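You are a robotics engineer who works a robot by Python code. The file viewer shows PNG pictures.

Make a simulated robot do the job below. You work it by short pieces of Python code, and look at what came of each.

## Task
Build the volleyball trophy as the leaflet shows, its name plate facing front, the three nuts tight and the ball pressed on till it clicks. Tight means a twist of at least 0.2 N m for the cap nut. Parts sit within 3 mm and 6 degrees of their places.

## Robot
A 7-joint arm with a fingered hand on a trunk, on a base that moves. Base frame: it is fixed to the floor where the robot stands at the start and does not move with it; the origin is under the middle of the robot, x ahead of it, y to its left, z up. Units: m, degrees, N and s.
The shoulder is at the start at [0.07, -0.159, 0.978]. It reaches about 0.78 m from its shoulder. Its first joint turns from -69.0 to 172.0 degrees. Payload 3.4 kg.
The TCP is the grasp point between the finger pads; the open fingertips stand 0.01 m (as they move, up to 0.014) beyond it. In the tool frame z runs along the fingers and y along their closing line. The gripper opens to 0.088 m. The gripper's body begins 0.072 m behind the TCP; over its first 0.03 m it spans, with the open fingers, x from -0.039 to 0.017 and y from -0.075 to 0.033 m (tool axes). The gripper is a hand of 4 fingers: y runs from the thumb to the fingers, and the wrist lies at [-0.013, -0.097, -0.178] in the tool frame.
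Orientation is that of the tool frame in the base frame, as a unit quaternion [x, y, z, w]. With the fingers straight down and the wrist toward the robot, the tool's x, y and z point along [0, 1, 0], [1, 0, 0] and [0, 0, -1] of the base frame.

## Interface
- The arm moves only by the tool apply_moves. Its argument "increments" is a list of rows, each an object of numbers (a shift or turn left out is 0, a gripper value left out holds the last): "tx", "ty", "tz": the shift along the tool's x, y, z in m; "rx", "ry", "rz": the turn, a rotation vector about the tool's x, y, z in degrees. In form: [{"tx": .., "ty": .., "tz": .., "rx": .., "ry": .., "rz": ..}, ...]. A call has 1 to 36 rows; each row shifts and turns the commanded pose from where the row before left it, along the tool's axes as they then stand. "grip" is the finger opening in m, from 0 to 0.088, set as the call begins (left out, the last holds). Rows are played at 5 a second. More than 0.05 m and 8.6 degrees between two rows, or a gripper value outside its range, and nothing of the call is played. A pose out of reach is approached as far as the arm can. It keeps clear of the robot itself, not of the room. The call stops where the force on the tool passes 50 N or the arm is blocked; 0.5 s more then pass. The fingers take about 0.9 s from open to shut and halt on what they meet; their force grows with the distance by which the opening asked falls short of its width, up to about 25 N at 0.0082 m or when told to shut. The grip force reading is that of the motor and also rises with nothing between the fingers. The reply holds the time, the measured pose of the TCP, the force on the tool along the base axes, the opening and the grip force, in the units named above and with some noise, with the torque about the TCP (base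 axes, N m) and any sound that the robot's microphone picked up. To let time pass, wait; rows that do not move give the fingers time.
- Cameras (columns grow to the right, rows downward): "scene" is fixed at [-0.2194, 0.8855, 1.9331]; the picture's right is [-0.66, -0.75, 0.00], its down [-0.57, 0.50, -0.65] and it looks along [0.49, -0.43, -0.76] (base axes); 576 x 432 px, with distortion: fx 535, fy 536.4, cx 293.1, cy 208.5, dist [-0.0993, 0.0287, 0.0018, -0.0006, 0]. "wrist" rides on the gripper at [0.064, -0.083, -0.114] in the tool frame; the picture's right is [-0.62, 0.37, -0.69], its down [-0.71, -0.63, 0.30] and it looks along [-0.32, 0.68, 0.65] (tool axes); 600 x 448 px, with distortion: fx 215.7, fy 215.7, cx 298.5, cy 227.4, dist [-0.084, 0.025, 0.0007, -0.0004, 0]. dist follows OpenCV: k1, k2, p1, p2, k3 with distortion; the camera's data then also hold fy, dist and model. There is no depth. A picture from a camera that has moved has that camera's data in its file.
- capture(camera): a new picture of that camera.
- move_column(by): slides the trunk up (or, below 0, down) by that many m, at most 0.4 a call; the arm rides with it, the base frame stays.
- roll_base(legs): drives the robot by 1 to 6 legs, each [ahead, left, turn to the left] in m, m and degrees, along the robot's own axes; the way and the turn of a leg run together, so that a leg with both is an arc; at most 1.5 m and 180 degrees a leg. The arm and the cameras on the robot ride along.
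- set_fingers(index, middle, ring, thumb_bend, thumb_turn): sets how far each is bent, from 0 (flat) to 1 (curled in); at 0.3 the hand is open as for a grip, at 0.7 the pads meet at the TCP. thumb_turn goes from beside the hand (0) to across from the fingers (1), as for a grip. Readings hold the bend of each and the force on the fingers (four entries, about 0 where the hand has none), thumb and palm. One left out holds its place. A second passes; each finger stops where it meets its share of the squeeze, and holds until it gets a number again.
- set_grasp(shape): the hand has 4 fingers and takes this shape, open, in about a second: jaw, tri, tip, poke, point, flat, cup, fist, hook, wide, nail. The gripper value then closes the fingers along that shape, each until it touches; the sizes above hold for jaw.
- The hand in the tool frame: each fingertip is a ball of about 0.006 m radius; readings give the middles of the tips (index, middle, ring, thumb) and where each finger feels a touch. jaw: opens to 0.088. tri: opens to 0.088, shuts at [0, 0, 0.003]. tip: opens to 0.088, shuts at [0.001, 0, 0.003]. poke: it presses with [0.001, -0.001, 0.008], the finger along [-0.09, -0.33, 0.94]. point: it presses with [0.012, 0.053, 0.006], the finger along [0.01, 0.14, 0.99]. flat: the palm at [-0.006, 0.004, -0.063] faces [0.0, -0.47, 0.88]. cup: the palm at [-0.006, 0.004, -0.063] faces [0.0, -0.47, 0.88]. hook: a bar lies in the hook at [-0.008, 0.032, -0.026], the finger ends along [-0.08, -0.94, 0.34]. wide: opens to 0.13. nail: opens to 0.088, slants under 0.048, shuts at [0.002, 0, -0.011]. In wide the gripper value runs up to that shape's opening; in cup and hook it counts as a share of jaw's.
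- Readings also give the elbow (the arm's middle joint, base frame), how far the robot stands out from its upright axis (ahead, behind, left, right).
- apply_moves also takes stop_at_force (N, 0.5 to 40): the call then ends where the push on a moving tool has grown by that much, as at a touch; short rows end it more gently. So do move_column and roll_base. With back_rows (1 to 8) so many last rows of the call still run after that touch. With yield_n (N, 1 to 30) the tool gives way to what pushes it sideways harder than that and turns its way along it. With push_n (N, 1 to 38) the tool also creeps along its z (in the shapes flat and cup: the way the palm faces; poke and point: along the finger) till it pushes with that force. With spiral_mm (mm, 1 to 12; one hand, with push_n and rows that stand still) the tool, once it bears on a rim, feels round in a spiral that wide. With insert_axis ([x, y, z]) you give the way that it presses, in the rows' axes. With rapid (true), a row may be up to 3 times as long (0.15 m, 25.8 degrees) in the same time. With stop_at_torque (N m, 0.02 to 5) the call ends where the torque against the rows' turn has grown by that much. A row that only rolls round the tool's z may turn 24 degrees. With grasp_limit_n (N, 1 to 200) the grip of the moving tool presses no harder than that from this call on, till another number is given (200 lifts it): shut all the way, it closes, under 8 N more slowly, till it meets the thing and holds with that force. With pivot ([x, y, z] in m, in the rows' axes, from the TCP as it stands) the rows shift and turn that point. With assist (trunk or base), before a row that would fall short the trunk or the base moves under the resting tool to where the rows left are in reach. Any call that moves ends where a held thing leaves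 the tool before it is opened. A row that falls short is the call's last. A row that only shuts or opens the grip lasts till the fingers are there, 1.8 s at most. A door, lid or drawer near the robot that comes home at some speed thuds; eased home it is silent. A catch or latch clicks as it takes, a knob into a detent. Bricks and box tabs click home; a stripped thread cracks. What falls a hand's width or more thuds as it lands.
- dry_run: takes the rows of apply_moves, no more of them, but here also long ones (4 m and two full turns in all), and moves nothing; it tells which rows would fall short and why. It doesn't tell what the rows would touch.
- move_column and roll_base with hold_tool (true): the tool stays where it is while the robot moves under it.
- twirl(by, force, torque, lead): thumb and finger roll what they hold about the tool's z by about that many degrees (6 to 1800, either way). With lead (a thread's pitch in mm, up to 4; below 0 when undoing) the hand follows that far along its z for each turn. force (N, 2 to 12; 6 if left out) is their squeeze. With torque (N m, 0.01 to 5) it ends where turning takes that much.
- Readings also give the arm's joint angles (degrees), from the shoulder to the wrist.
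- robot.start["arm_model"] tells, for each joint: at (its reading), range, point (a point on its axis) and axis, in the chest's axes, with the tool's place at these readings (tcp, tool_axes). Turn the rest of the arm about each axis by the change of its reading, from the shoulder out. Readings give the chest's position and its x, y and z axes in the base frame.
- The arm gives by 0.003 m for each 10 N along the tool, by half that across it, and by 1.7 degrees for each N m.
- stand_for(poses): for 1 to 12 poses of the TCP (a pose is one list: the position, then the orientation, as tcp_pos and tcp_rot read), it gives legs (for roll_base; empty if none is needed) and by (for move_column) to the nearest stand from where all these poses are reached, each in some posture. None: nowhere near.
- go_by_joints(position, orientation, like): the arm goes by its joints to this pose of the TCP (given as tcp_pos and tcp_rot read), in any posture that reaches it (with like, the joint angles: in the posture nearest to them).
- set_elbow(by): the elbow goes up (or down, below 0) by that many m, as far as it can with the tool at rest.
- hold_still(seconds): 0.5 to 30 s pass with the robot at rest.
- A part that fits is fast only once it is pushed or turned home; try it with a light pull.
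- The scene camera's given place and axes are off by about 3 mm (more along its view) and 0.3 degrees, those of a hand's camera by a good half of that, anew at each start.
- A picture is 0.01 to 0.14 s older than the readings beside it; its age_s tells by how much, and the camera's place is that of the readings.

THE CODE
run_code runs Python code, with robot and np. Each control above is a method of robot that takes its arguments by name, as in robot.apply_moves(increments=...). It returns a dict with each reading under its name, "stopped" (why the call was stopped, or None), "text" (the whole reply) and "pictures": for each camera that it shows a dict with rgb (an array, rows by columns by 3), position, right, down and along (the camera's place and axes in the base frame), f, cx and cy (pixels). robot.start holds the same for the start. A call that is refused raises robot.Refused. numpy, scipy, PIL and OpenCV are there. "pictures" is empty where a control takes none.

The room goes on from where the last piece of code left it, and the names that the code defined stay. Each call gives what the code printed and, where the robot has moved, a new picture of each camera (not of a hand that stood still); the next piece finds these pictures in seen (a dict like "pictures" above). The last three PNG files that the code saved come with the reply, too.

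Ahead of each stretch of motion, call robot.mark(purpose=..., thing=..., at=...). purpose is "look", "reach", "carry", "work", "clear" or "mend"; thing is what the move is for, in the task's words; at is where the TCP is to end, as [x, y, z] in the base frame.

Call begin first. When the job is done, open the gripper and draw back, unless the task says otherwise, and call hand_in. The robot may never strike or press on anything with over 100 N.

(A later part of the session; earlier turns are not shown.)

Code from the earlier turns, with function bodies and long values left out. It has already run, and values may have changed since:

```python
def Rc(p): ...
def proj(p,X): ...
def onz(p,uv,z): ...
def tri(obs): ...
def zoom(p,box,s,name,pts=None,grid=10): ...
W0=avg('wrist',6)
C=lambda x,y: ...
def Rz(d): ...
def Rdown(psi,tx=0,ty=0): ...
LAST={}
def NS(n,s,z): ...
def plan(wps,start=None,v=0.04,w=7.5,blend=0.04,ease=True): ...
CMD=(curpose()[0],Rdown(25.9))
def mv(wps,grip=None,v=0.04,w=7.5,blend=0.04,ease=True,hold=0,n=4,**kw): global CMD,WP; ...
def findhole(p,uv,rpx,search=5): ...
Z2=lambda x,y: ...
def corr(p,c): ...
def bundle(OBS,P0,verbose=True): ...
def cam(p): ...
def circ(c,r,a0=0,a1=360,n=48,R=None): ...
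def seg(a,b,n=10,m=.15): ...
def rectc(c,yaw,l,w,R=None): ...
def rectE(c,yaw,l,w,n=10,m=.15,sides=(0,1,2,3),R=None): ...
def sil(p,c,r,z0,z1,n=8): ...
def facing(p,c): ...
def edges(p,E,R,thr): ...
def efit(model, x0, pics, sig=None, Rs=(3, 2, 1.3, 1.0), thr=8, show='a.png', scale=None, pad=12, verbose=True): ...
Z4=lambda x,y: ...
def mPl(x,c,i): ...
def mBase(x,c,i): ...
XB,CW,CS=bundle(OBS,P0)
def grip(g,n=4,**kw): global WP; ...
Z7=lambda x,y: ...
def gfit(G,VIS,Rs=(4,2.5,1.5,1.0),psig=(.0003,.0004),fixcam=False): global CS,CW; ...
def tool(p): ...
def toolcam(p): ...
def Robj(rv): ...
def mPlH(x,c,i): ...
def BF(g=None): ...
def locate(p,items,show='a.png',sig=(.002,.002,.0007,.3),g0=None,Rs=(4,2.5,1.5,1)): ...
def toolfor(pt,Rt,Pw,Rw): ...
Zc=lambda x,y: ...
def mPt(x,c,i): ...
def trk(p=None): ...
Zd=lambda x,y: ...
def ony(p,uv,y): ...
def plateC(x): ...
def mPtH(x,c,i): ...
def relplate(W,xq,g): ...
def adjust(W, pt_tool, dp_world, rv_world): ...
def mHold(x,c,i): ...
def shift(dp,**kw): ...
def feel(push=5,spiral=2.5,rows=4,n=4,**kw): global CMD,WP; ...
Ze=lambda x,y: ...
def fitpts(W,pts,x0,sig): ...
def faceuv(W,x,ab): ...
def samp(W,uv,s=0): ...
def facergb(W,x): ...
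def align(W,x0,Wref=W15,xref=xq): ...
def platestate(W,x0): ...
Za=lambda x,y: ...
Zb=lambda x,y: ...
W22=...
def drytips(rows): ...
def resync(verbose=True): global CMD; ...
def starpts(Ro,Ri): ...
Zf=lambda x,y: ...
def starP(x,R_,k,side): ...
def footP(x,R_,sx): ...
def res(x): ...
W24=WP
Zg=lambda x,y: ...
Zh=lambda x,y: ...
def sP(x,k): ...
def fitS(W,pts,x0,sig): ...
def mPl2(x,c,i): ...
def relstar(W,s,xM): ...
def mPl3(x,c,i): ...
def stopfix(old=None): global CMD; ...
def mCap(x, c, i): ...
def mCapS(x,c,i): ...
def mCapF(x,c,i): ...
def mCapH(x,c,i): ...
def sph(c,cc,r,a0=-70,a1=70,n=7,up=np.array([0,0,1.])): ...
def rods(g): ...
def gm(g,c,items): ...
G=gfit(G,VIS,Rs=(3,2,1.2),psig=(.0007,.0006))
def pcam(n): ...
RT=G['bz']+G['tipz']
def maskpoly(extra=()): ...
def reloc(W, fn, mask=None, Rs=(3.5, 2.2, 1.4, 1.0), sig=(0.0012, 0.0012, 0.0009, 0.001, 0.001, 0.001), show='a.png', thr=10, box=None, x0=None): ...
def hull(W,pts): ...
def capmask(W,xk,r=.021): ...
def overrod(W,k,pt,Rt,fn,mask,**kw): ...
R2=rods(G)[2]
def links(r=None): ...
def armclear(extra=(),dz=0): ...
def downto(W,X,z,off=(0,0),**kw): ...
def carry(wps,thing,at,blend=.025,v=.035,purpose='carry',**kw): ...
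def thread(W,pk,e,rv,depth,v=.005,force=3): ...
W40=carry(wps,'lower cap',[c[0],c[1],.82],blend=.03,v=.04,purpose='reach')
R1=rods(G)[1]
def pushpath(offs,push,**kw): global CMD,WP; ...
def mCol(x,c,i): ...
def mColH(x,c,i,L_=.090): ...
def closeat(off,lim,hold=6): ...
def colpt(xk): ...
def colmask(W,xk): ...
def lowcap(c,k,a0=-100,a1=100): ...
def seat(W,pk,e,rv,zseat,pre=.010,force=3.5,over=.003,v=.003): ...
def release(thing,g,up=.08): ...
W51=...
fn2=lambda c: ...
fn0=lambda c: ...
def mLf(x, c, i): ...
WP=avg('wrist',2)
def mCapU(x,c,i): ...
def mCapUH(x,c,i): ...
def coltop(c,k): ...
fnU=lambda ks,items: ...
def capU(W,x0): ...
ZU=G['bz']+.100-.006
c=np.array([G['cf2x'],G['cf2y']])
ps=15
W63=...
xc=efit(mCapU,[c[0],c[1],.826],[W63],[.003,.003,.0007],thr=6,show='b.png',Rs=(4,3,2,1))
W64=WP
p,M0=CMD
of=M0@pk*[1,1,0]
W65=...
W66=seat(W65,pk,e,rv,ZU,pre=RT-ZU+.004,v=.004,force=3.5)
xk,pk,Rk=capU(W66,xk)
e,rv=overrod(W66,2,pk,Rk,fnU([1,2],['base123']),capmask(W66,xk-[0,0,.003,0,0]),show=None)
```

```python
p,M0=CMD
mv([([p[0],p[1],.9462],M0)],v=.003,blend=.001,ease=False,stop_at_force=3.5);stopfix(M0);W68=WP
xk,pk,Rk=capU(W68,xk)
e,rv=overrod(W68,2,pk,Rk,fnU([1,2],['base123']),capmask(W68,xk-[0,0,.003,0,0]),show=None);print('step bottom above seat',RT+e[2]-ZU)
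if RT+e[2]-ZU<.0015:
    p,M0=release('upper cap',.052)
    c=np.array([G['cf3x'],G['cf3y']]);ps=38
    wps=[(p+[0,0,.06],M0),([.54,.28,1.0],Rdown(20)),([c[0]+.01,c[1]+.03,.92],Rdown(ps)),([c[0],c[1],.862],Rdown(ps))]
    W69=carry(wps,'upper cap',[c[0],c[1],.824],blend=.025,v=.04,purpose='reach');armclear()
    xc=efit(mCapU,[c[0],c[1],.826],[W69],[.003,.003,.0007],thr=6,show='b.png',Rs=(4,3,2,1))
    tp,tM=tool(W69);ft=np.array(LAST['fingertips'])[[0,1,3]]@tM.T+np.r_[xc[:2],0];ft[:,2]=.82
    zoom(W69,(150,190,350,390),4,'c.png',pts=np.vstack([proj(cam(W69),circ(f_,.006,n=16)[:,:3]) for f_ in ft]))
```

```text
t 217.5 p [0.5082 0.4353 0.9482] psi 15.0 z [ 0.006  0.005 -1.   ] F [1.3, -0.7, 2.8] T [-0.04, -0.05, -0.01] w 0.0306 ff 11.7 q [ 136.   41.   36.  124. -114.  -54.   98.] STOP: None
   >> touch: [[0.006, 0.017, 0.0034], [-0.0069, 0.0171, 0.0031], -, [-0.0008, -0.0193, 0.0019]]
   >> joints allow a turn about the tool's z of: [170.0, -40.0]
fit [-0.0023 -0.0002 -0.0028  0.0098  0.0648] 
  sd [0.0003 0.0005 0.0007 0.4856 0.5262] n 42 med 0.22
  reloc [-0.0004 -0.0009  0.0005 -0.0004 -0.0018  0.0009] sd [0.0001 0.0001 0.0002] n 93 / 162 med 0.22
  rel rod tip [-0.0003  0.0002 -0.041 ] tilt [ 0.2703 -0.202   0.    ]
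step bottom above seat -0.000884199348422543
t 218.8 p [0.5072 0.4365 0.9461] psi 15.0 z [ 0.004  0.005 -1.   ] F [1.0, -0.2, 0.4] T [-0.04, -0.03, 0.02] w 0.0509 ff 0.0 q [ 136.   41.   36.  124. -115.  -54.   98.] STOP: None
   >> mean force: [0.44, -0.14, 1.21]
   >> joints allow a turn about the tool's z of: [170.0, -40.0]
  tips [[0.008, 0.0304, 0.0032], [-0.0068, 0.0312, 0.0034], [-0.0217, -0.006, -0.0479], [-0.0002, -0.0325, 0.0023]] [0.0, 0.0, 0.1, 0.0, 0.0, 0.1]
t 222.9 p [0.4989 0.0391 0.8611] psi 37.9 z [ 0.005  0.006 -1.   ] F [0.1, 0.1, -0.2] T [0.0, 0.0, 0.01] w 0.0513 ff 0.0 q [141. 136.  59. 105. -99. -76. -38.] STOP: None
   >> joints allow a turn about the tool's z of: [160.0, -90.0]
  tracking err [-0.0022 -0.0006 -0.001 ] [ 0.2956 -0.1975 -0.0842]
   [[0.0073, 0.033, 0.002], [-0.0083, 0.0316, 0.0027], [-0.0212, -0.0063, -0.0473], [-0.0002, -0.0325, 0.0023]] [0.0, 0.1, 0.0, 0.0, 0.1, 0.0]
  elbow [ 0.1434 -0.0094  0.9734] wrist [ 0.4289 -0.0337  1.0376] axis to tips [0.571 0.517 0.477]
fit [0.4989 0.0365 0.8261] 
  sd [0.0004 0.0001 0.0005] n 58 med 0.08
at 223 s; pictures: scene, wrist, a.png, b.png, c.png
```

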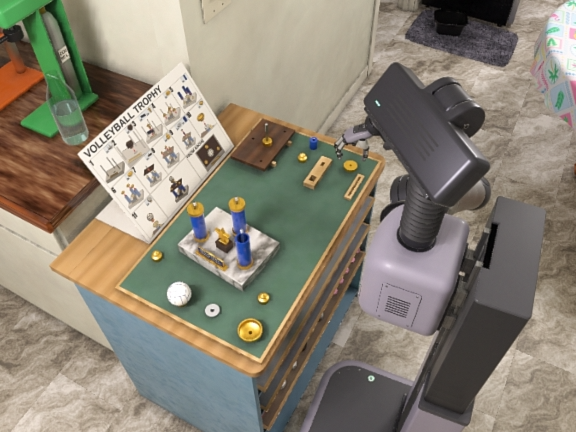

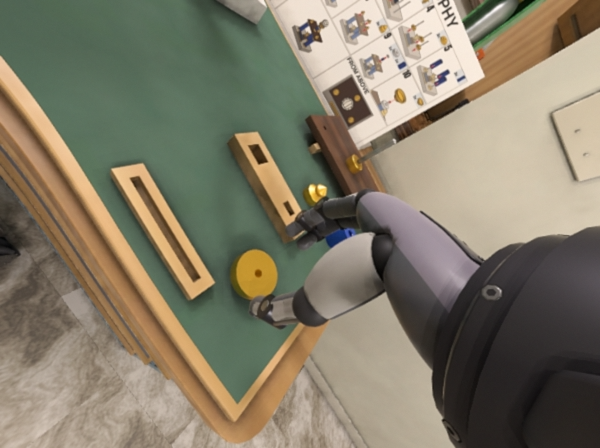

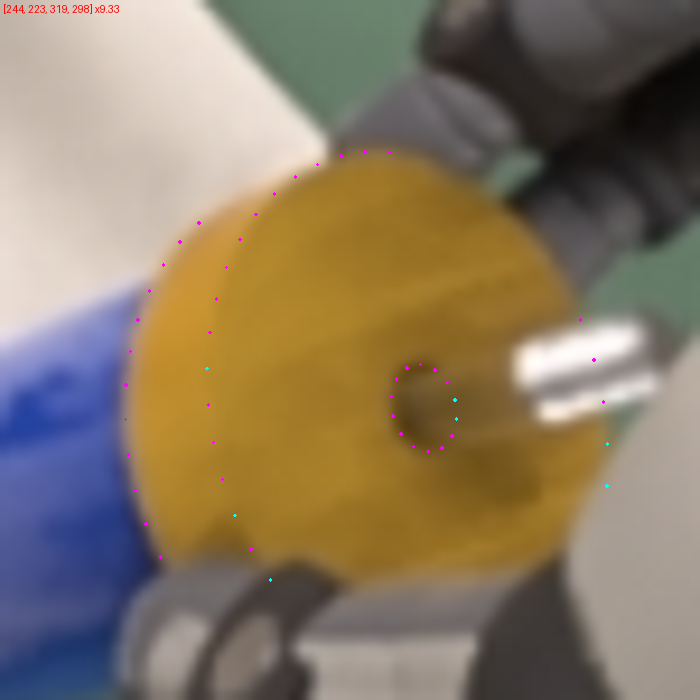

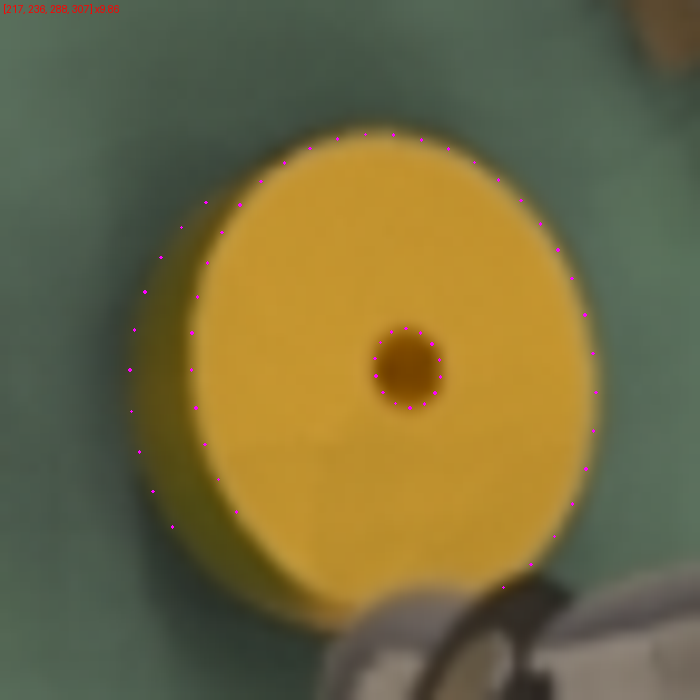

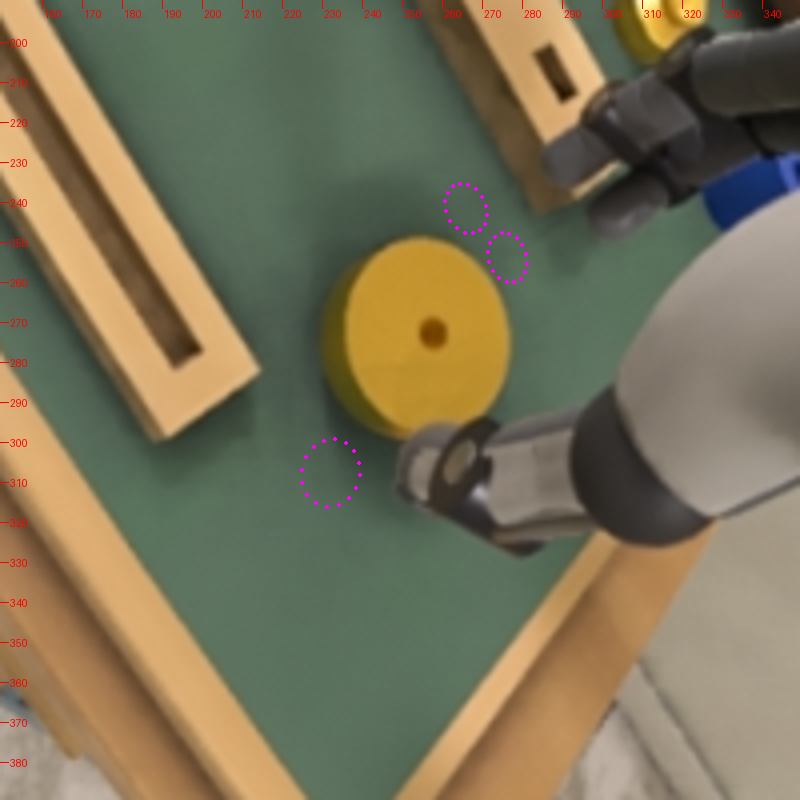

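```python
downto(W69,xc,.824,off=(0,-.0003));trk();print(LAST['finger forces'])
grip(0.0,grasp_limit_n=12);W70=WP
xk,pk,Rk=capU(W70,[0,-.0005,-.0025])
assert min(LAST['finger forces'][:2])>2 and abs(xk[3])<4
p,M0=CMD;M1=Rdown(0);of=M1@pk*[1,1,0]
W71=carry([(p+[0,0,.06],M0),([.54,.20,.98],Rdown(20)),([.47,.39,1.025],Rdown(3)),(np.r_[R1[:2],1.018]-of,M1),(np.r_[R1[:2],.999]-of,M1)],'upper cap',[R1[0],R1[1],.949],blend=.015,v=.035)
xk,pk,Rk=capU(W71,xk)
e,rv=overrod(W71,1,pk,Rk,fnU([1],['base123','rod1']),capmask(W71,xk-[0,0,.003,0,0]),show='b.png')
```

```text
xy step [ 0.001  -0.0001]
t 224.3 p [0.5007 0.0369 0.8238] psi 37.9 z [ 0.003  0.005 -1.   ] F [0.8, 0.6, 0.4] T [-0.01, 0.02, 0.0] w 0.0513 ff 0.1 q [134. 134.  54. 102. -96. -65. -40.] STOP: None
   >> joints allow a turn about the tool's z of: [150.0, -80.0]
  tracking err [-0.0008  0.0001 -0.0009] [ 0.2417 -0.1328 -0.0966]
[0.0, 0.1, 0.1, 0.0, 0.0, 0.0]
t 225.8 p [0.5007 0.0369 0.8237] psi 37.9 z [ 0.005  0.006 -1.   ] F [0.0, 0.0, -0.5] T [0.0, 0.01, 0.01] w 0.0317 ff 8.5 q [134. 134.  54. 102. -96. -65. -40.] STOP: None
   >> mean force: [0.26, -0.02, 0.21]
   >> touch: [[0.0049, 0.017, 0.0024], [-0.0065, 0.0175, 0.0026], -, [-0.0007, -0.0192, 0.0034]]
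   >> joints allow a turn about the tool's z of: [150.0, -80.0]
  tips [[0.0074, 0.0212, 0.0038], [-0.0073, 0.0216, 0.0027], [-0.0209, -0.0058, -0.0485], [-0.0001, -0.0245, 0.003]] [3.1, 4.1, 0.0, 0.0, 6.8, 0.1]
fit [-0.001  -0.0003 -0.0034  0.053   0.0572] 
  sd [0.0003 0.0006 0.0008 0.4784 0.4759] n 48 med 0.08
t 230.9 p [0.4236 0.4856 0.9972] psi 0.1 z [-0.003  0.011 -1.   ] F [-0.1, 1.1, -0.5] T [-0.02, -0.01, 0.01] w 0.0309 ff 11.5 q [ 128.   33.   63.  127. -102.  -83.  117.] STOP: None
   >> touch: [[0.0048, 0.0177, 0.0031], [-0.0068, 0.0175, 0.0027], -, [-0.0004, -0.0201, 0.0022]]
   >> joints allow a turn about the tool's z of: [120.0, -260.0]
  tracking err [ 0.0011 -0.0004 -0.0013] [0.5355 0.3491 0.166 ]
   [[0.0072, 0.02, 0.0035], [-0.0078, 0.0205, 0.0029], [-0.0209, -0.0032, -0.0558], [-0.0012, -0.0227, 0.0015]] [4.9, 6.6, 0.0, 0.0, 10.7, 0.0]
fit [-0.0022 -0.0001 -0.0034  0.0696  0.9982] 
  sd [0.0003 0.0004 0.0005 0.5255 1.0295] n 44 med 0.09
  reloc [ 0.     -0.0005  0.0002 -0.0004 -0.0009  0.    ] sd [0.0003 0.0003 0.0004] n 77 / 120 med 0.18
  rel rod tip [ 0.0013 -0.0018  0.0092] tilt [ 1.5108  0.3722 -0.    ]
at 231 s; pictures: scene, wrist, a.png, b.png
```

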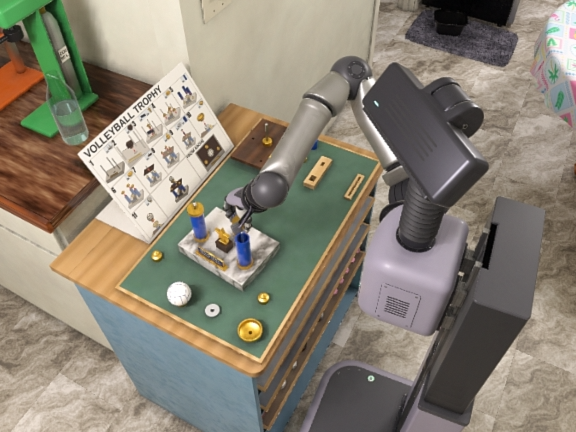

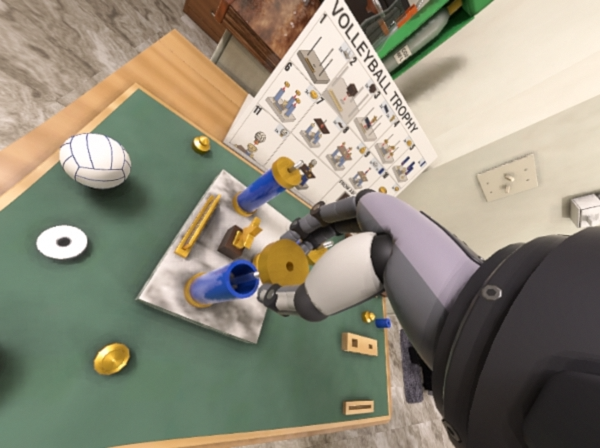

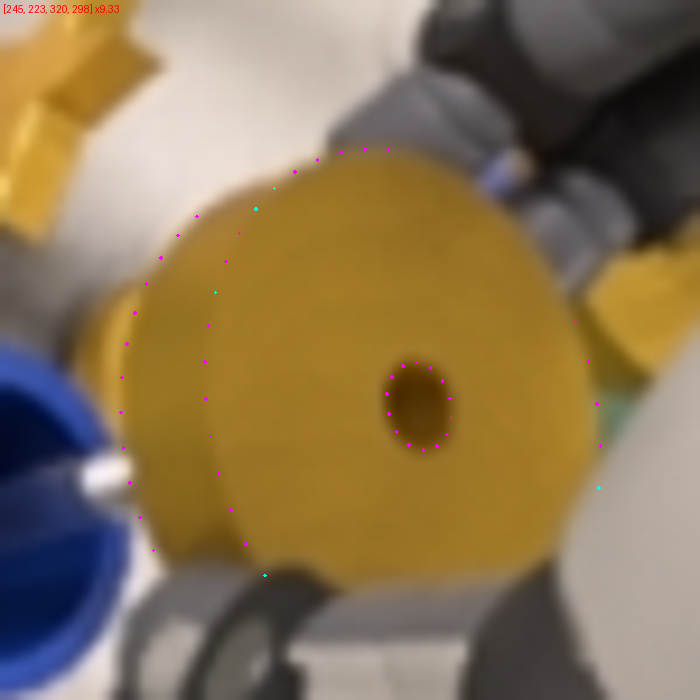

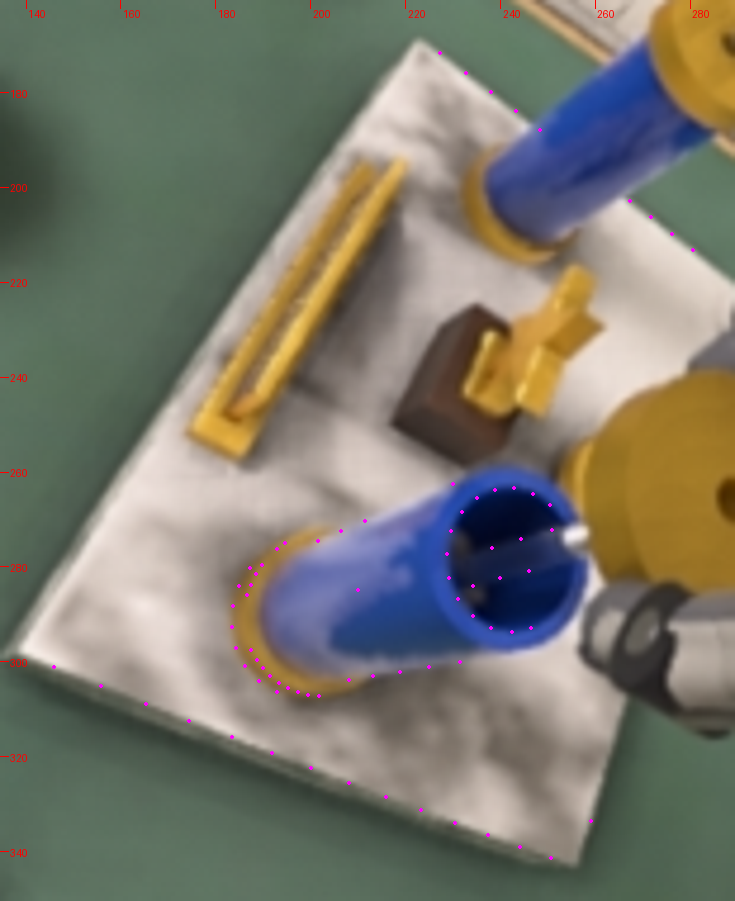

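```python
W72=seat(W71,pk,e,rv,ZU,pre=RT-ZU+.004,v=.004,force=3.5,over=.002)
xk,pk,Rk=capU(W72,xk)
e,rv=overrod(W72,1,pk,Rk,fnU([1],['base123']),capmask(W72,xk-[0,0,.003,0,0]),show=None);print('step bottom above seat',RT+e[2]-ZU)
```

```text
t 233.0 p [0.4222 0.486  0.9766] psi -0.1 z [ 0.004 -0.018 -1.   ] F [-0.2, -0.2, -0.3] T [-0.02, 0.0, 0.03] w 0.0301 ff 12.8 q [ 125.   30.   61.  127. -104.  -83.  120.] STOP: stopped in row 8: the force on the tool changed by as much as was asked; the commanded pose now lies on the row's line, as far along as the tool got
   >> touch: [[0.0075, 0.0159, 0.0032], [-0.0082, 0.017, 0.0023], -, [-0.0008, -0.0194, 0.0026]]
   >> joints allow a turn about the tool's z of: [120.0, -260.0]
   >> stopped in row 8: the force on the tool changed by as much as was asked; the commanded pose now lies on the row's line, as far along as the tool got
  resync [-0.001   0.001  -0.0007] [ 0.3134 -0.0851 -0.1629] res 0.0014
   [3.6, 6.8, 0.0, 0.1, 10.0, 0.0] above seat 0.0283 0.0283
fit [-0.0017  0.     -0.0037  0.0154 -0.0162] 
  sd [0.0003 0.0005 0.0007 0.4684 0.4624] n 43 med 0.15
  reloc [-0.0007  0.0001 -0.0009 -0.0001 -0.0001  0.0001] sd [0.0002 0.0003 0.0004] n 60 / 102 med 0.17
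  rel rod tip [-0.0005  0.0003 -0.0127] tilt [-1.0554 -0.0947  0.    ]
step bottom above seat 0.027465425245335573
at 233 s; pictures: scene, wrist, a.png
```

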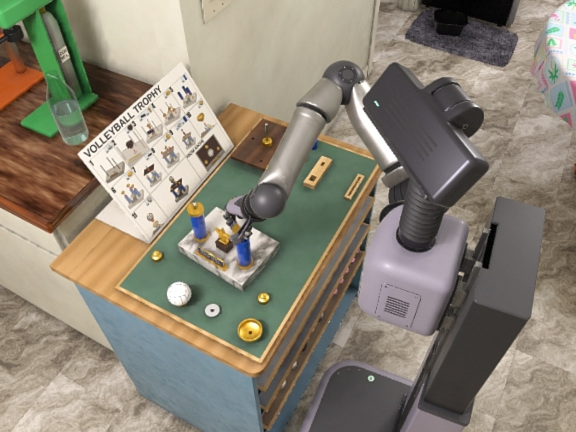

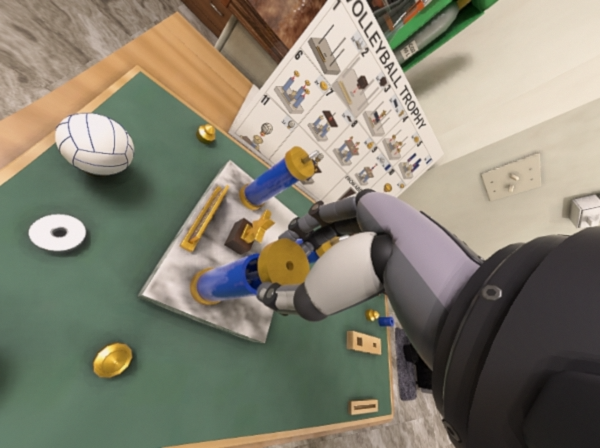

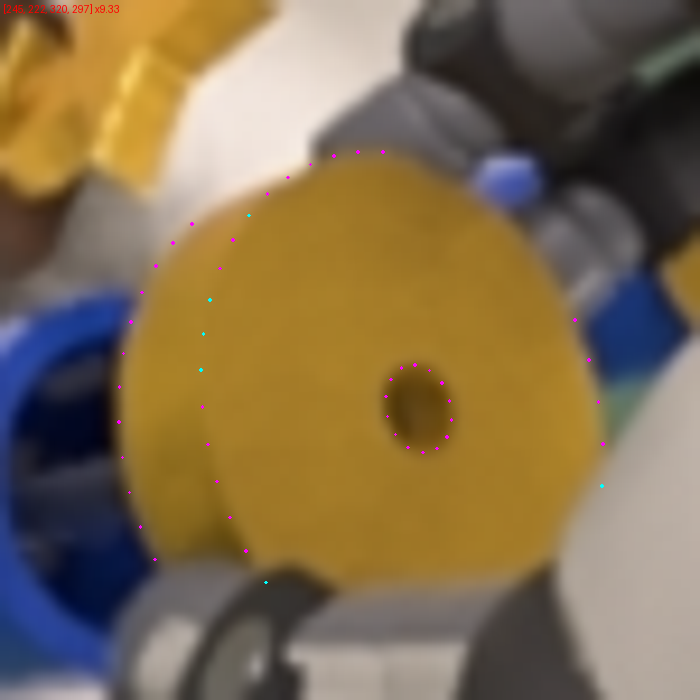

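```python
def ease_in(d,push=3.5,n=4):
    d=np.array(d);z0=LAST['tcp_pos'][2];r=pushpath([d*.35,d*.7]+[d]*n,push);print('  sank',round(z0-r['tcp_pos'][2],4));return z0-r['tcp_pos'][2]
s=ease_in([.0009,-.0006])
if s>.003:
    p,M0=CMD
    mv([([p[0],p[1],.9465],M0)],v=.003,blend=.001,ease=False,stop_at_force=3.5);stopfix(M0);W73=WP
    xk,pk,Rk=capU(W73,xk)
    e,rv=overrod(W73,1,pk,Rk,fnU([1],['base123']),capmask(W73,xk-[0,0,.003,0,0]),show=None);print('step bottom above seat',RT+e[2]-ZU)
```

```text
t 234.7 p [0.423  0.4866 0.9675] psi -0.1 z [ 0.004 -0.016 -1.   ] F [-1.1, 0.0, -1.1] T [-0.01, 0.0, 0.03] w 0.0295 ff 11.6 q [ 125.   30.   60.  127. -105.  -83.  121.] STOP: None
   >> mean force: [-0.07, -0.64, 0.03]
   >> touch: [[0.0076, 0.0164, 0.0028], [-0.0073, 0.0178, 0.003], -, [-0.0011, -0.0188, 0.0024]]
   >> joints allow a turn about the tool's z of: [120.0, -260.0]
  resync [ 0.0007 -0.0006 -0.0077] [-0.1355 -0.0262  0.0262] res 0.0011
  sank 0.0091
t 236.6 p [0.4223 0.4865 0.9482] psi -0.1 z [ 0.007 -0.016 -1.   ] F [-1.0, -0.8, 1.0] T [0.0, -0.04, -0.01] w 0.0295 ff 12.3 q [ 123.   29.   58.  127. -108.  -81.  123.] STOP: None
   >> touch: [[0.0077, 0.0161, 0.0027], [-0.0068, 0.0175, 0.0032], -, [-0.0003, -0.0194, 0.0026]]
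   >> joints allow a turn about the tool's z of: [120.0, -270.0]
fit [-0.0019  0.0002 -0.0037  0.0521  1.5748] 
  sd [0.0003 0.0005 0.0006 0.5032 1.141 ] n 43 med 0.18
  reloc [-0.0001 -0.0006 -0.0007 -0.0001  0.0002  0.    ] sd [0.0002 0.0003 0.0004] n 49 / 102 med 0.15
  rel rod tip [ 0.0003  0.0002 -0.0403] tilt [ 0.5851 -0.1788  0.    ]
step bottom above seat -0.00018785092812723114
at 237 s; pictures: scene, wrist, a.png
```

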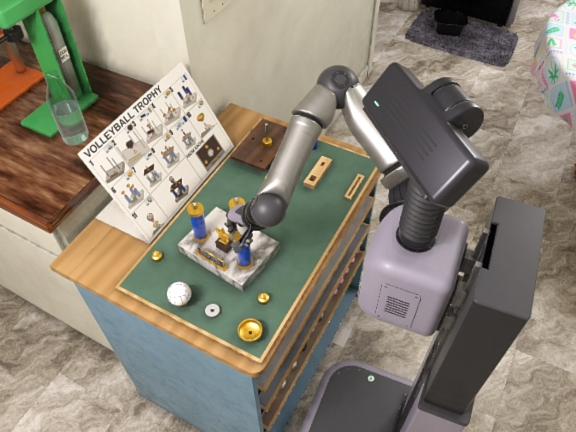

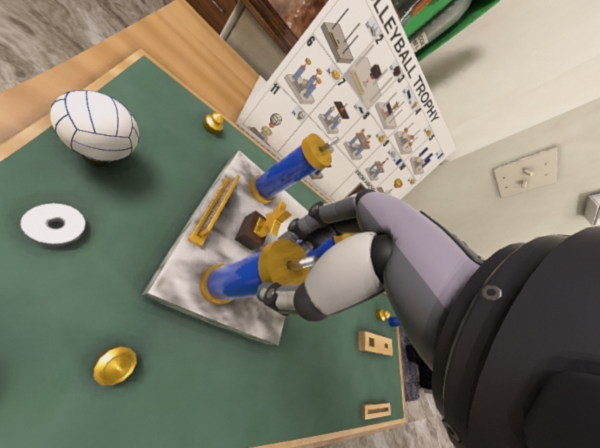

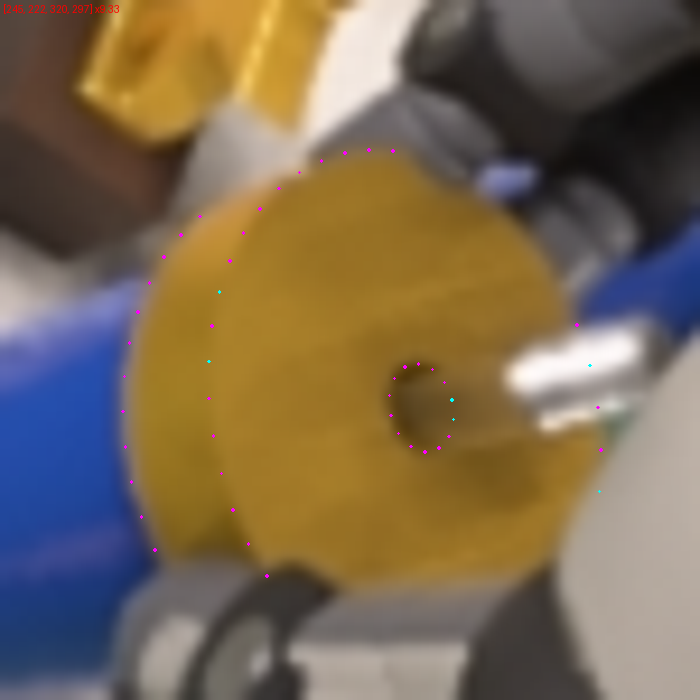

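```python
D0=dict(x=.7215,y=.1675,z=.836,yaw=111,L=.186,W=.118,T=.009,hv=.022,so=0.0,cr=.013,ch=.011,sh=.076)
DK=list(D0)
def deckE(d,c,R_=None,o=None,parts=('top','holes','collar','stud','side')):
    # deck frame: +x along its length, +y toward its front (the two-hole side), z up
    R_=Rz(d['yaw']) if R_ is None else R_;o=np.array([d['x'],d['y'],d['z']]) if o is None else o;z=R_[:,2];E=[]
    if 'top' in parts: E+=[rectE(o,0,d['L'],d['W'],14,.05,R=R_)]
    if 'holes' in parts:
        for u,v in [(.072,d['hv']),(-.072,d['hv']),(0,d['hv']-.0697)]: E+=[circ(o+R_@[u,v,0],.0036,n=10,R=R_)]
    s=o+R_@[0,d['so'],0];dd=R_.T@(c['position']-s);f=np.degrees(np.arctan2(dd[1],dd[0]))
    if 'collar' in parts: E+=[circ(s+z*d['ch'],d['cr'],n=20,R=R_),circ(s,d['cr'],f-70,f+70,n=8,R=R_)]
    if 'stud' in parts:
        for sg in (1,-1):
            u=R_@[.003*np.cos(np.radians(f+sg*89)),.003*np.sin(np.radians(f+sg*89)),0];E+=[seg(s+u+z*.035,s+u+z*(d['sh']-.004),6,0)]
        E+=[circ(s+z*d['sh'],.0028,f+130,f+230,n=4,R=R_)]
    if 'side' in parts:
        dd=R_.T@(c['position']-o)
        for k,ok in enumerate([dd[1]>d['W']/2+.03,dd[0]<-d['L']/2-.03,dd[1]<-d['W']/2-.03,dd[0]>d['L']/2+.03]):
            if ok: E+=[rectE(o-z*d['T'],0,d['L'],d['W'],8,.05,(k,),R=R_)]
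    return np.vstack(E)
print(tri([(cam(W22),np.array([346,148.5])),(cam(W24),np.array([374,130.])),(cam(W0),C(597,196)),(cam(W51),np.array([366,133.]))]))
hs=np.array([XB['h1'],XB['h3'],XB['h2']]);mid=hs[:2].mean(0);print(mid,np.degrees(np.arctan2(*(hs[0]-hs[1])[1::-1])))
cn=np.array([onz(cam(W0),C(*u),.836) for u in [(95,201),(738,575),(838,403),(365,62)]]);print(cn,cn.mean(0),np.linalg.norm(cn[0]-cn[1]),np.linalg.norm(cn[1]-cn[2]))
D0.update(x=cn.mean(0)[0],y=cn.mean(0)[1],L=np.linalg.norm(cn[0]-cn[1]),W=np.linalg.norm(cn[1]-cn[2]),hv=np.linalg.norm(cn.mean(0)[:2]-mid[:2]),yaw=110.8,sh=.075)
def mDk(x,c,i):
    d=dict(zip(DK,x));E=deckE(d,c);E[:,:3]+=x[12+3*i:15+3*i];return E
xd=efit(mDk,list(D0.values())+[0]*12,[W0,W22,W40,W51],[.004,.004,.001,2,.005,.005,.003,.004,.005,.003,.003,.005]+[.0008]*12,thr=6,Rs=(3,2,1.3,1))
D=dict(zip(DK,map(float,xd)));print(D)
```

```text
(array([0.7228, 0.1672, 0.9129]), [array([-0.5, -1. ]), array([1.5, 0.1]), array([0.3, 0.9]), array([-0.5,  0.1])])
[0.7012 0.1606 0.8365] 110.7606824392243
[[0.6475 0.24   0.836 ]
 [0.7139 0.064  0.836 ]
 [0.8215 0.1052 0.836 ]
 [0.7539 0.2811 0.836 ]] [0.7342 0.1726 0.836 ] 0.18806785691589395 0.11528908442886643
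fit [  0.7349   0.1726   0.8356 110.8033   0.1894   0.1168   0.0113   0.033    0.0026   0.0108   0.0093   0.0727   0.0001  -0.0006   0.0016  -0.0001   0.0002
  -0.0001   0.      -0.0009   0.      -0.       0.0003  -0.0006] 
  sd [0.001  0.001  0.0008 0.1105 0.0007 0.0006 0.0003 0.0004 0.0007 0.0003 0.0006 0.0006 0.0006 0.0011 0.001  0.0007 0.0009 0.0006 0.0007 0.0011 0.0006 0.0007
 0.001  0.0007] n 391 med 0.13
{'x': 0.7348522797273046, 'y': 0.1725688067978815, 'z': 0.8355874172246571, 'yaw': 110.80331735045623, 'L': 0.18940466666297218, 'W': 0.11684309000682094, 'T': 0.011253946261060098, 'hv': 0.03304467952003026, 'so': 0.0025623329351636987, 'cr': 0.01076266435465143, 'ch': 0.009334850477664138, 'sh': 0.07270223477038562}
at 237 s; pictures: a.png
```

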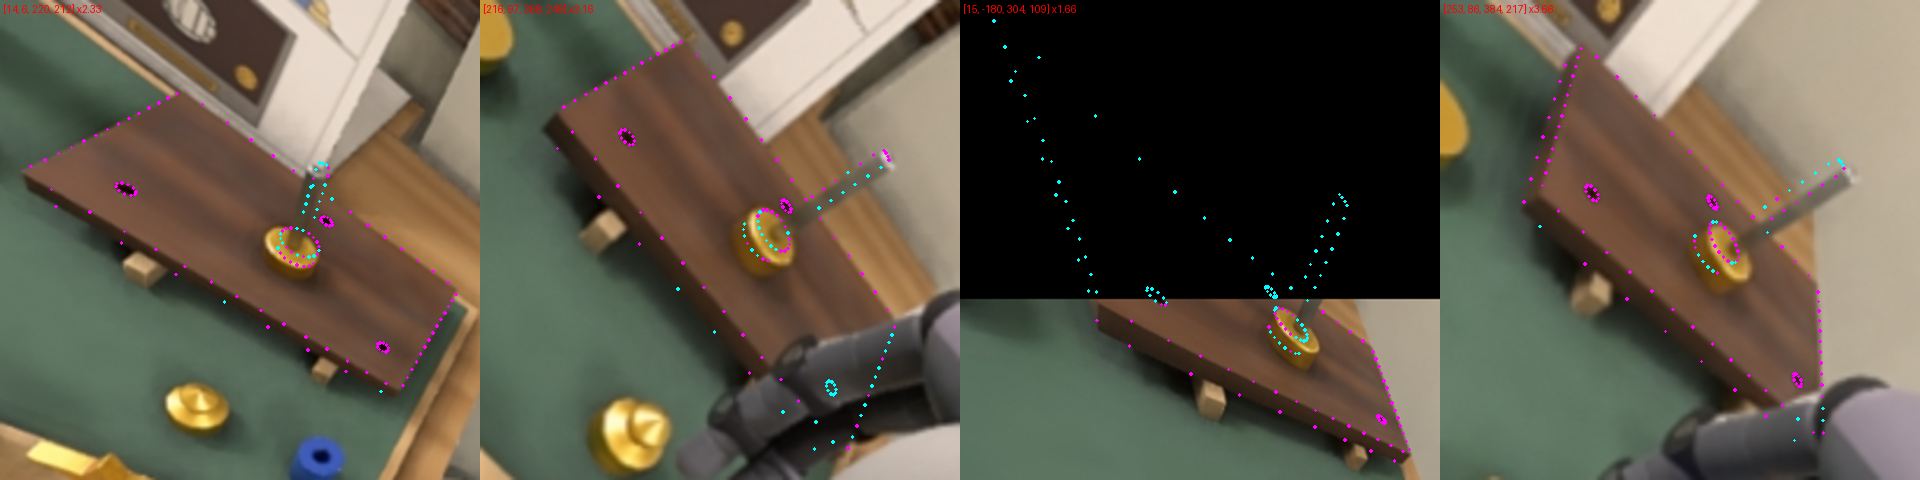

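```python
D0=dict(D);D0.update(so=.0125,cr=.013,ch=.010,sh=.0765,T=.010)
xd=efit(mDk,list(D0.values())+[0]*12,[W0,W22,W24,W51],[.002,.002,.001,1,.002,.002,.002,.002,.002,.002,.002,.003]+[.0008]*12,thr=6,Rs=(2.5,1.8,1.2,1))
D=dict(zip(DK,map(float,xd)));print({k:round(v,4) for k,v in D.items()})
zoom(W24,(300,115,390,185),12,'b.png')
```

```text
fit [  0.7352   0.1728   0.835  110.7789   0.1897   0.117    0.0113   0.0332   0.0132   0.0142   0.013    0.0771   0.0001  -0.0004   0.0016   0.0001   0.0002
   0.0001  -0.0011   0.      -0.0008   0.       0.      -0.0002] 
  sd [0.001  0.0006 0.0009 0.1213 0.0006 0.0005 0.0003 0.0003 0.0006 0.0002 0.0004 0.0004 0.0006 0.0009 0.0011 0.0006 0.0006 0.0007 0.001  0.0006 0.0009 0.0007
 0.0006 0.0008] n 486 med 0.16
{'x': 0.7352, 'y': 0.1728, 'z': 0.835, 'yaw': 110.7789, 'L': 0.1897, 'W': 0.117, 'T': 0.0113, 'hv': 0.0332, 'so': 0.0132, 'cr': 0.0142, 'ch': 0.013, 'sh': 0.0771}
at 237 s; pictures: a.png, b.png
```

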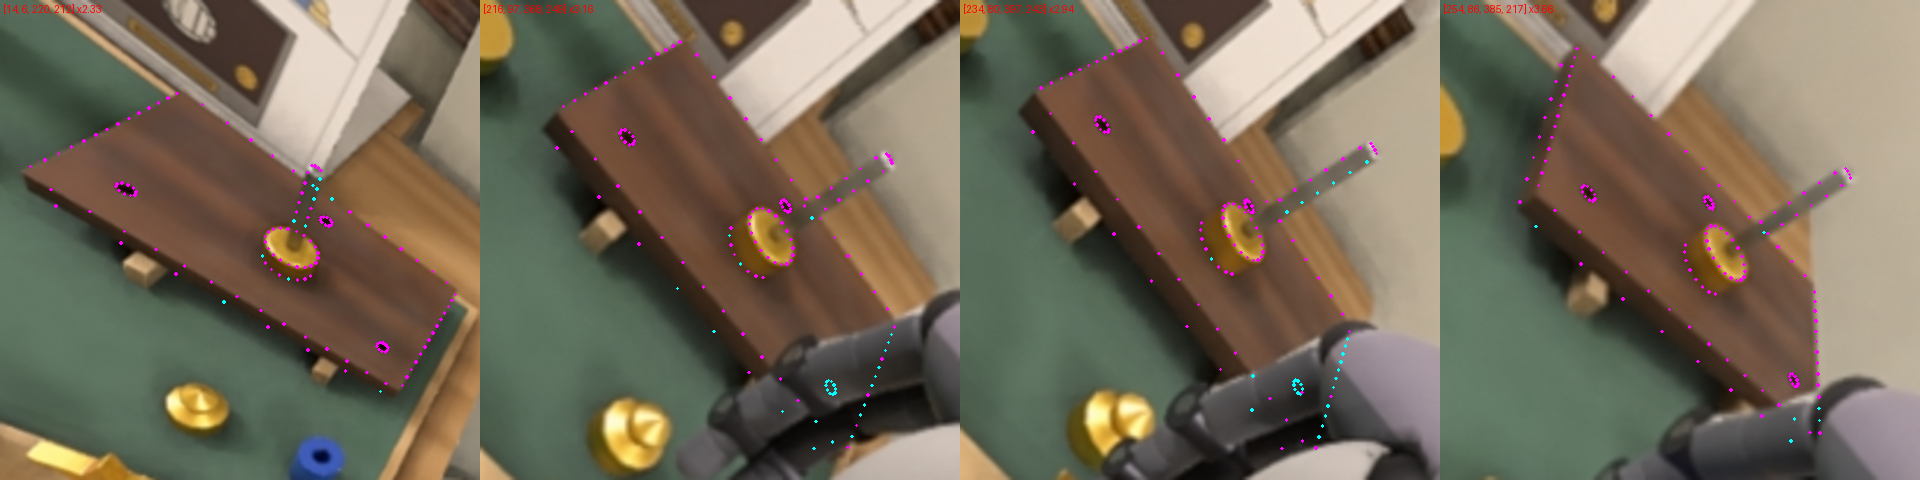

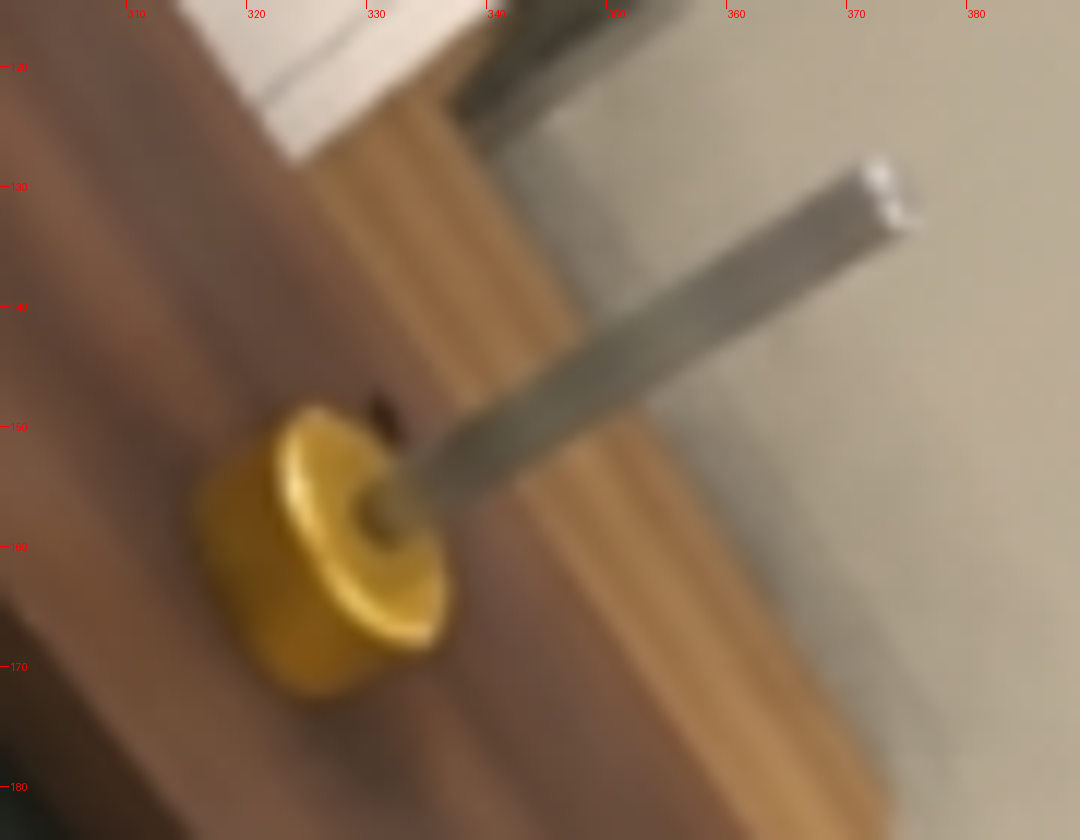

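```python
p,M0=release('upper cap',.050)
st=np.array([D['x'],D['y'],D['z']])+Rz(D['yaw'])@[0,D['so'],0];ps=D['yaw']-90;print(st)
wps=[(p+[0,0,.06],Rdown(0)),([.58,.33,1.01],Rdown(10)),([st[0]-.01,st[1]+.01,.985],Rdown(ps)),([st[0],st[1],.95],Rdown(ps)),([st[0],st[1],.866],Rdown(ps))]
print(robot.dry_run(increments=plan(wps+[([st[0],st[1],.846],None)],blend=.02)[0])['text'])
W74=carry(wps,'deck',[st[0],st[1],.8475],blend=.02,v=.04,purpose='reach',grip=.044);armclear()
HM2=maskpoly()
def mDeckT(x,c,i,parts=('top','holes','collar')):
    R_=Robj(x[3:6]);E=deckE(D,c,R_,x[:3]-R_@[0,D['so'],0],parts);return E
def fitdeck(W,x0,sig,show='a.png',Rs=(3.5,2.2,1.4,1),parts=('top','holes','collar')):
    tc=toolcam(W);E0=mDeckT(np.array(x0,float),tc,0,parts);uv=proj(tc,E0[:,:3]);cz=((E0[:,:3]-tc['position'])@Rc(tc))[:,2]
    keep=(cz>.02)&(uv[:,0]>4)&(uv[:,0]<595)&(uv[:,1]>4)&(uv[:,1]<443);keep&=HM2[np.clip(uv[:,1],0,447).astype(int),np.clip(uv[:,0],0,599).astype(int)]==0
    return efit(lambda x,c,i:mDeckT(x,c,i,parts)[keep],x0,[tc],sig,thr=7,show=show,Rs=Rs)
tp,tM=tool(W74)
xt=fitdeck(W74,[*(tM.T@(st-tp)),0,0,0],[.002,.002,.001,.5,.5,1])
```

```text
t 238.0 p [0.4223 0.4868 0.9473] psi -0.1 z [ 0.004 -0.018 -1.   ] F [-1.1, -0.2, 1.0] T [-0.06, 0.02, 0.01] w 0.049 ff 0.0 q [ 123.   29.   58.  127. -108.  -81.  123.] STOP: None
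   >> mean force: [0.26, -0.18, 0.99]
   >> joints allow a turn about the tool's z of: [120.0, -270.0]
  tips [[0.0067, 0.0316, 0.0028], [-0.008, 0.0308, 0.0037], [-0.021, -0.0063, -0.047], [0.0, -0.0317, 0.0018]] [0.0, 0.1, 0.0, 0.0, 0.1, 0.0]
[0.7229 0.1681 0.835 ]
every row is in reach
fingertips at the last pose, as now bent (base frame): [[0.75, 0.185, 0.843], [0.755, 0.171, 0.842], [0.725, 0.146, 0.893], [0.693, 0.157, 0.844]]
t 242.7 p [0.722  0.1686 0.8673] psi 20.8 z [ 0.001  0.002 -1.   ] F [-0.3, -0.5, 0.8] T [0.02, -0.01, 0.0] w 0.0431 ff 0.1 q [107.  68.  48.  68. -73. -31.  -1.] STOP: None
   >> joints allow a turn about the tool's z of: [0.0, -40.0]
  tracking err [-0.0014  0.0011 -0.0004] [ 0.0936  0.1144 -0.0305]
   [[0.0074, 0.0272, 0.0035], [-0.0078, 0.0276, 0.0037], [-0.0209, -0.0056, -0.0465], [0.0002, -0.0276, 0.0022]] [0.0, 0.0, 0.0, 0.1, 0.0, 0.1]
  elbow [0.3683 0.0536 1.145 ] wrist [0.6356 0.1217 1.0444] axis to tips [0.409 0.417 0.343]
fit [-0.0006  0.0001  0.0302  0.2344  0.1762 -0.1425] 
  sd [0.0001 0.0002 0.0002 0.3057 0.2263 0.1371] n 75 med 0.12
at 243 s; pictures: scene, wrist, a.png
```

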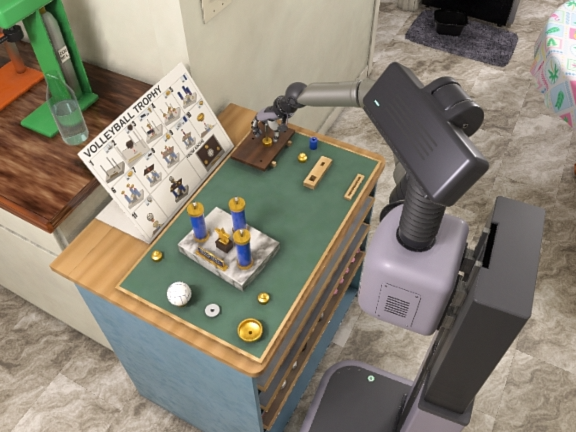

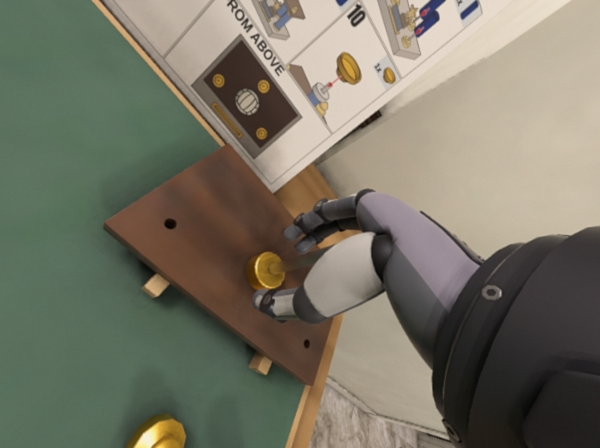

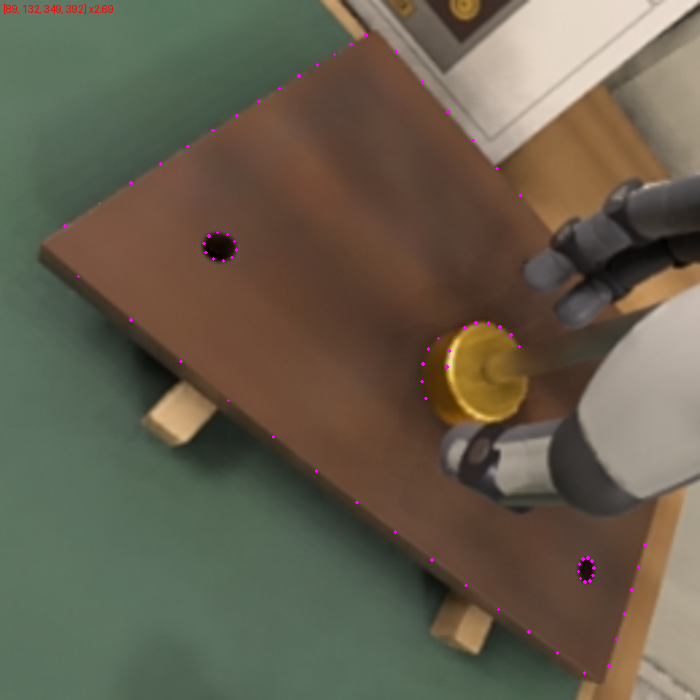

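```python
p,M0=CMD
q=p+M0@[-.0005,.0005,0]
mv([(q+[0,0,-.006],M0),(q+[0,0,-.0188],M0)],v=.0022,blend=.001,ease=False,stop_at_force=2.5);stopfix(M0);W75=WP;print(LAST['finger forces'])
xt=fitdeck(W75,[0,-.0005,.012,*xt[3:]],[.002,.002,.003,.5,.5,1],Rs=(5,3,2,1))
```

```text
t 245.0 p [0.7235 0.1673 0.8465] psi 20.8 z [ 0.001  0.002 -1.   ] F [0.2, 0.3, 0.2] T [-0.02, 0.03, 0.01] w 0.0431 ff 0.1 q [103.  67.  48.  66. -70. -29.  -4.] STOP: None
   >> joints allow a turn about the tool's z of: [0.0, 0.0]
[0.0, 0.0, 0.1, 0.1, 0.0, 0.1]
fit [ 0.0006 -0.0014  0.0115  0.3459  0.2051 -0.0969] 
  sd [0.0001 0.0002 0.0002 0.2583 0.1704 0.1473] n 70 med 0.13
at 245 s; pictures: scene, wrist, a.png
```

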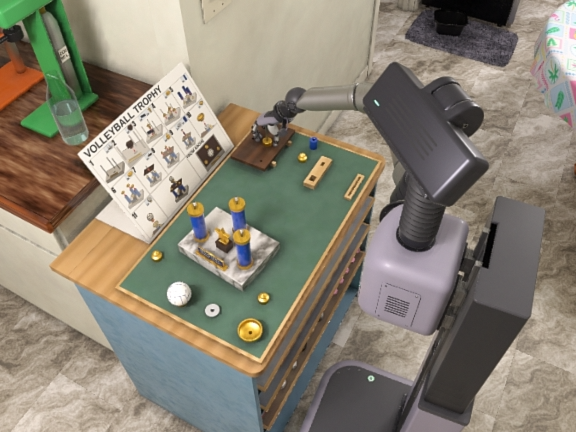

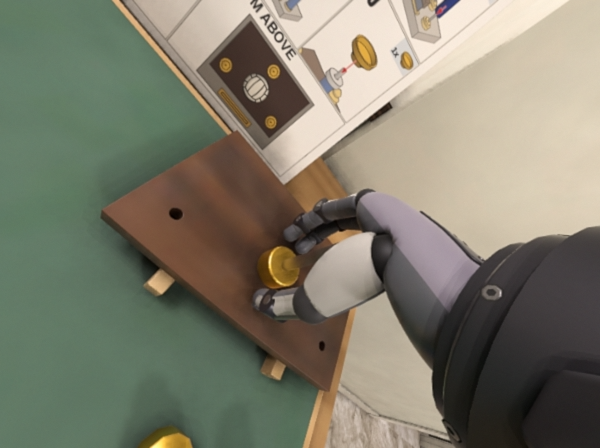

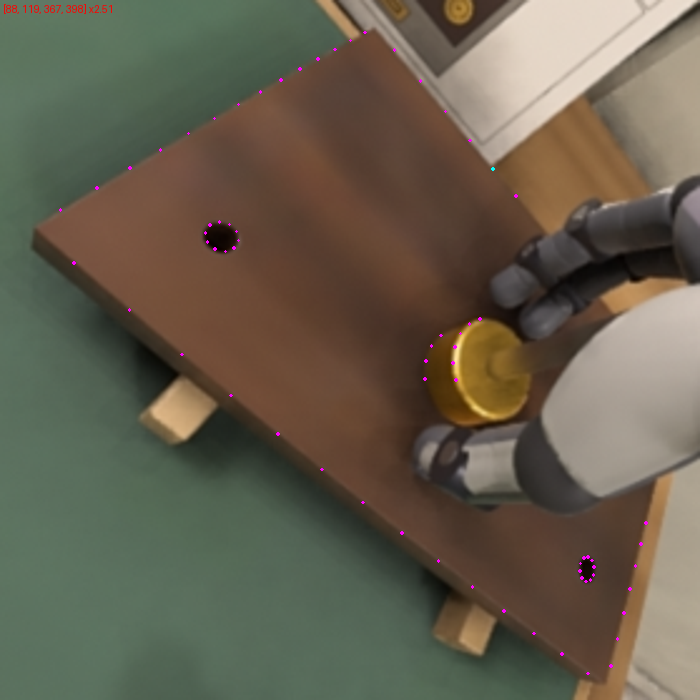

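```python
W76=closeat([.0003,-.0004,0],22,hold=7)
xt=fitdeck(W76,xt,[.002,.002,.002,2,2,2],show=None)
assert min(LAST['finger forces'][:2])>4
robot.mark(purpose='carry',thing='deck',at=[.4966,.4815,.974])
p,M0=CMD
mv([(p+[0,0,.035],M0)],v=.01);W77=WP;print(LAST['fingertips'],LAST['finger forces'])
xt=fitdeck(W77,xt,[.002,.002,.002,3,3,3],Rs=(6,4,2.5,1.5,1))
```

```text
t 247.5 p [0.722  0.1699 0.8474] psi 20.8 z [ 0.001  0.002 -1.   ] F [-0.6, 0.7, 0.8] T [-0.01, 0.02, 0.03] w 0.0213 ff 15.3 q [104.  67.  48.  66. -70. -28.  -3.] STOP: None
   >> mean force: [-0.6, 0.14, 0.08]
   >> touch: [[0.0059, 0.0129, 0.0022], [-0.0069, 0.0119, 0.0033], -, [-0.0001, -0.0148, 0.0018]]
   >> joints allow a turn about the tool's z of: [0.0, 0.0]
   [[0.0067, 0.0151, 0.003], [-0.0077, 0.015, 0.0031], [-0.0214, -0.0057, -0.0533], [-0.0001, -0.0189, 0.002]] [6.8, 7.6, 0.0, 0.0, 13.3, 0.0]
fit [-0.0003 -0.0007  0.0112  0.3001  0.2364 -0.2251] 
  sd [0.0001 0.0001 0.0002 0.2643 0.1946 0.1268] n 71 med 0.13
t 249.1 p [0.7232 0.1695 0.8819] psi 20.8 z [ 0.001  0.002 -1.   ] F [-0.9, 0.9, -1.7] T [-0.04, 0.05, 0.01] w 0.0185 ff 22.6 q [110.  69.  47.  68. -73. -33.  -1.] STOP: None
   >> touch: [[0.0064, 0.0114, 0.0022], [-0.0066, 0.0126, 0.0032], -, [-0.0014, -0.0135, 0.0027]]
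   >> joints allow a turn about the tool's z of: [110.0, -40.0]
[[0.0089, 0.014, 0.0031], [-0.0096, 0.0153, 0.0036], [-0.0205, -0.0036, -0.055], [-0.0002, -0.0171, 0.0016]] [9.0, 9.3, 0.0, 0.0, 18.1, 0.1]
fit [-0.001  -0.      0.0117  1.5857 -1.0018 -2.2482] 
  sd [0.0001 0.0002 0.0002 0.3114 0.2044 0.1394] n 65 med 0.1
at 249 s; pictures: scene, wrist, a.png
```

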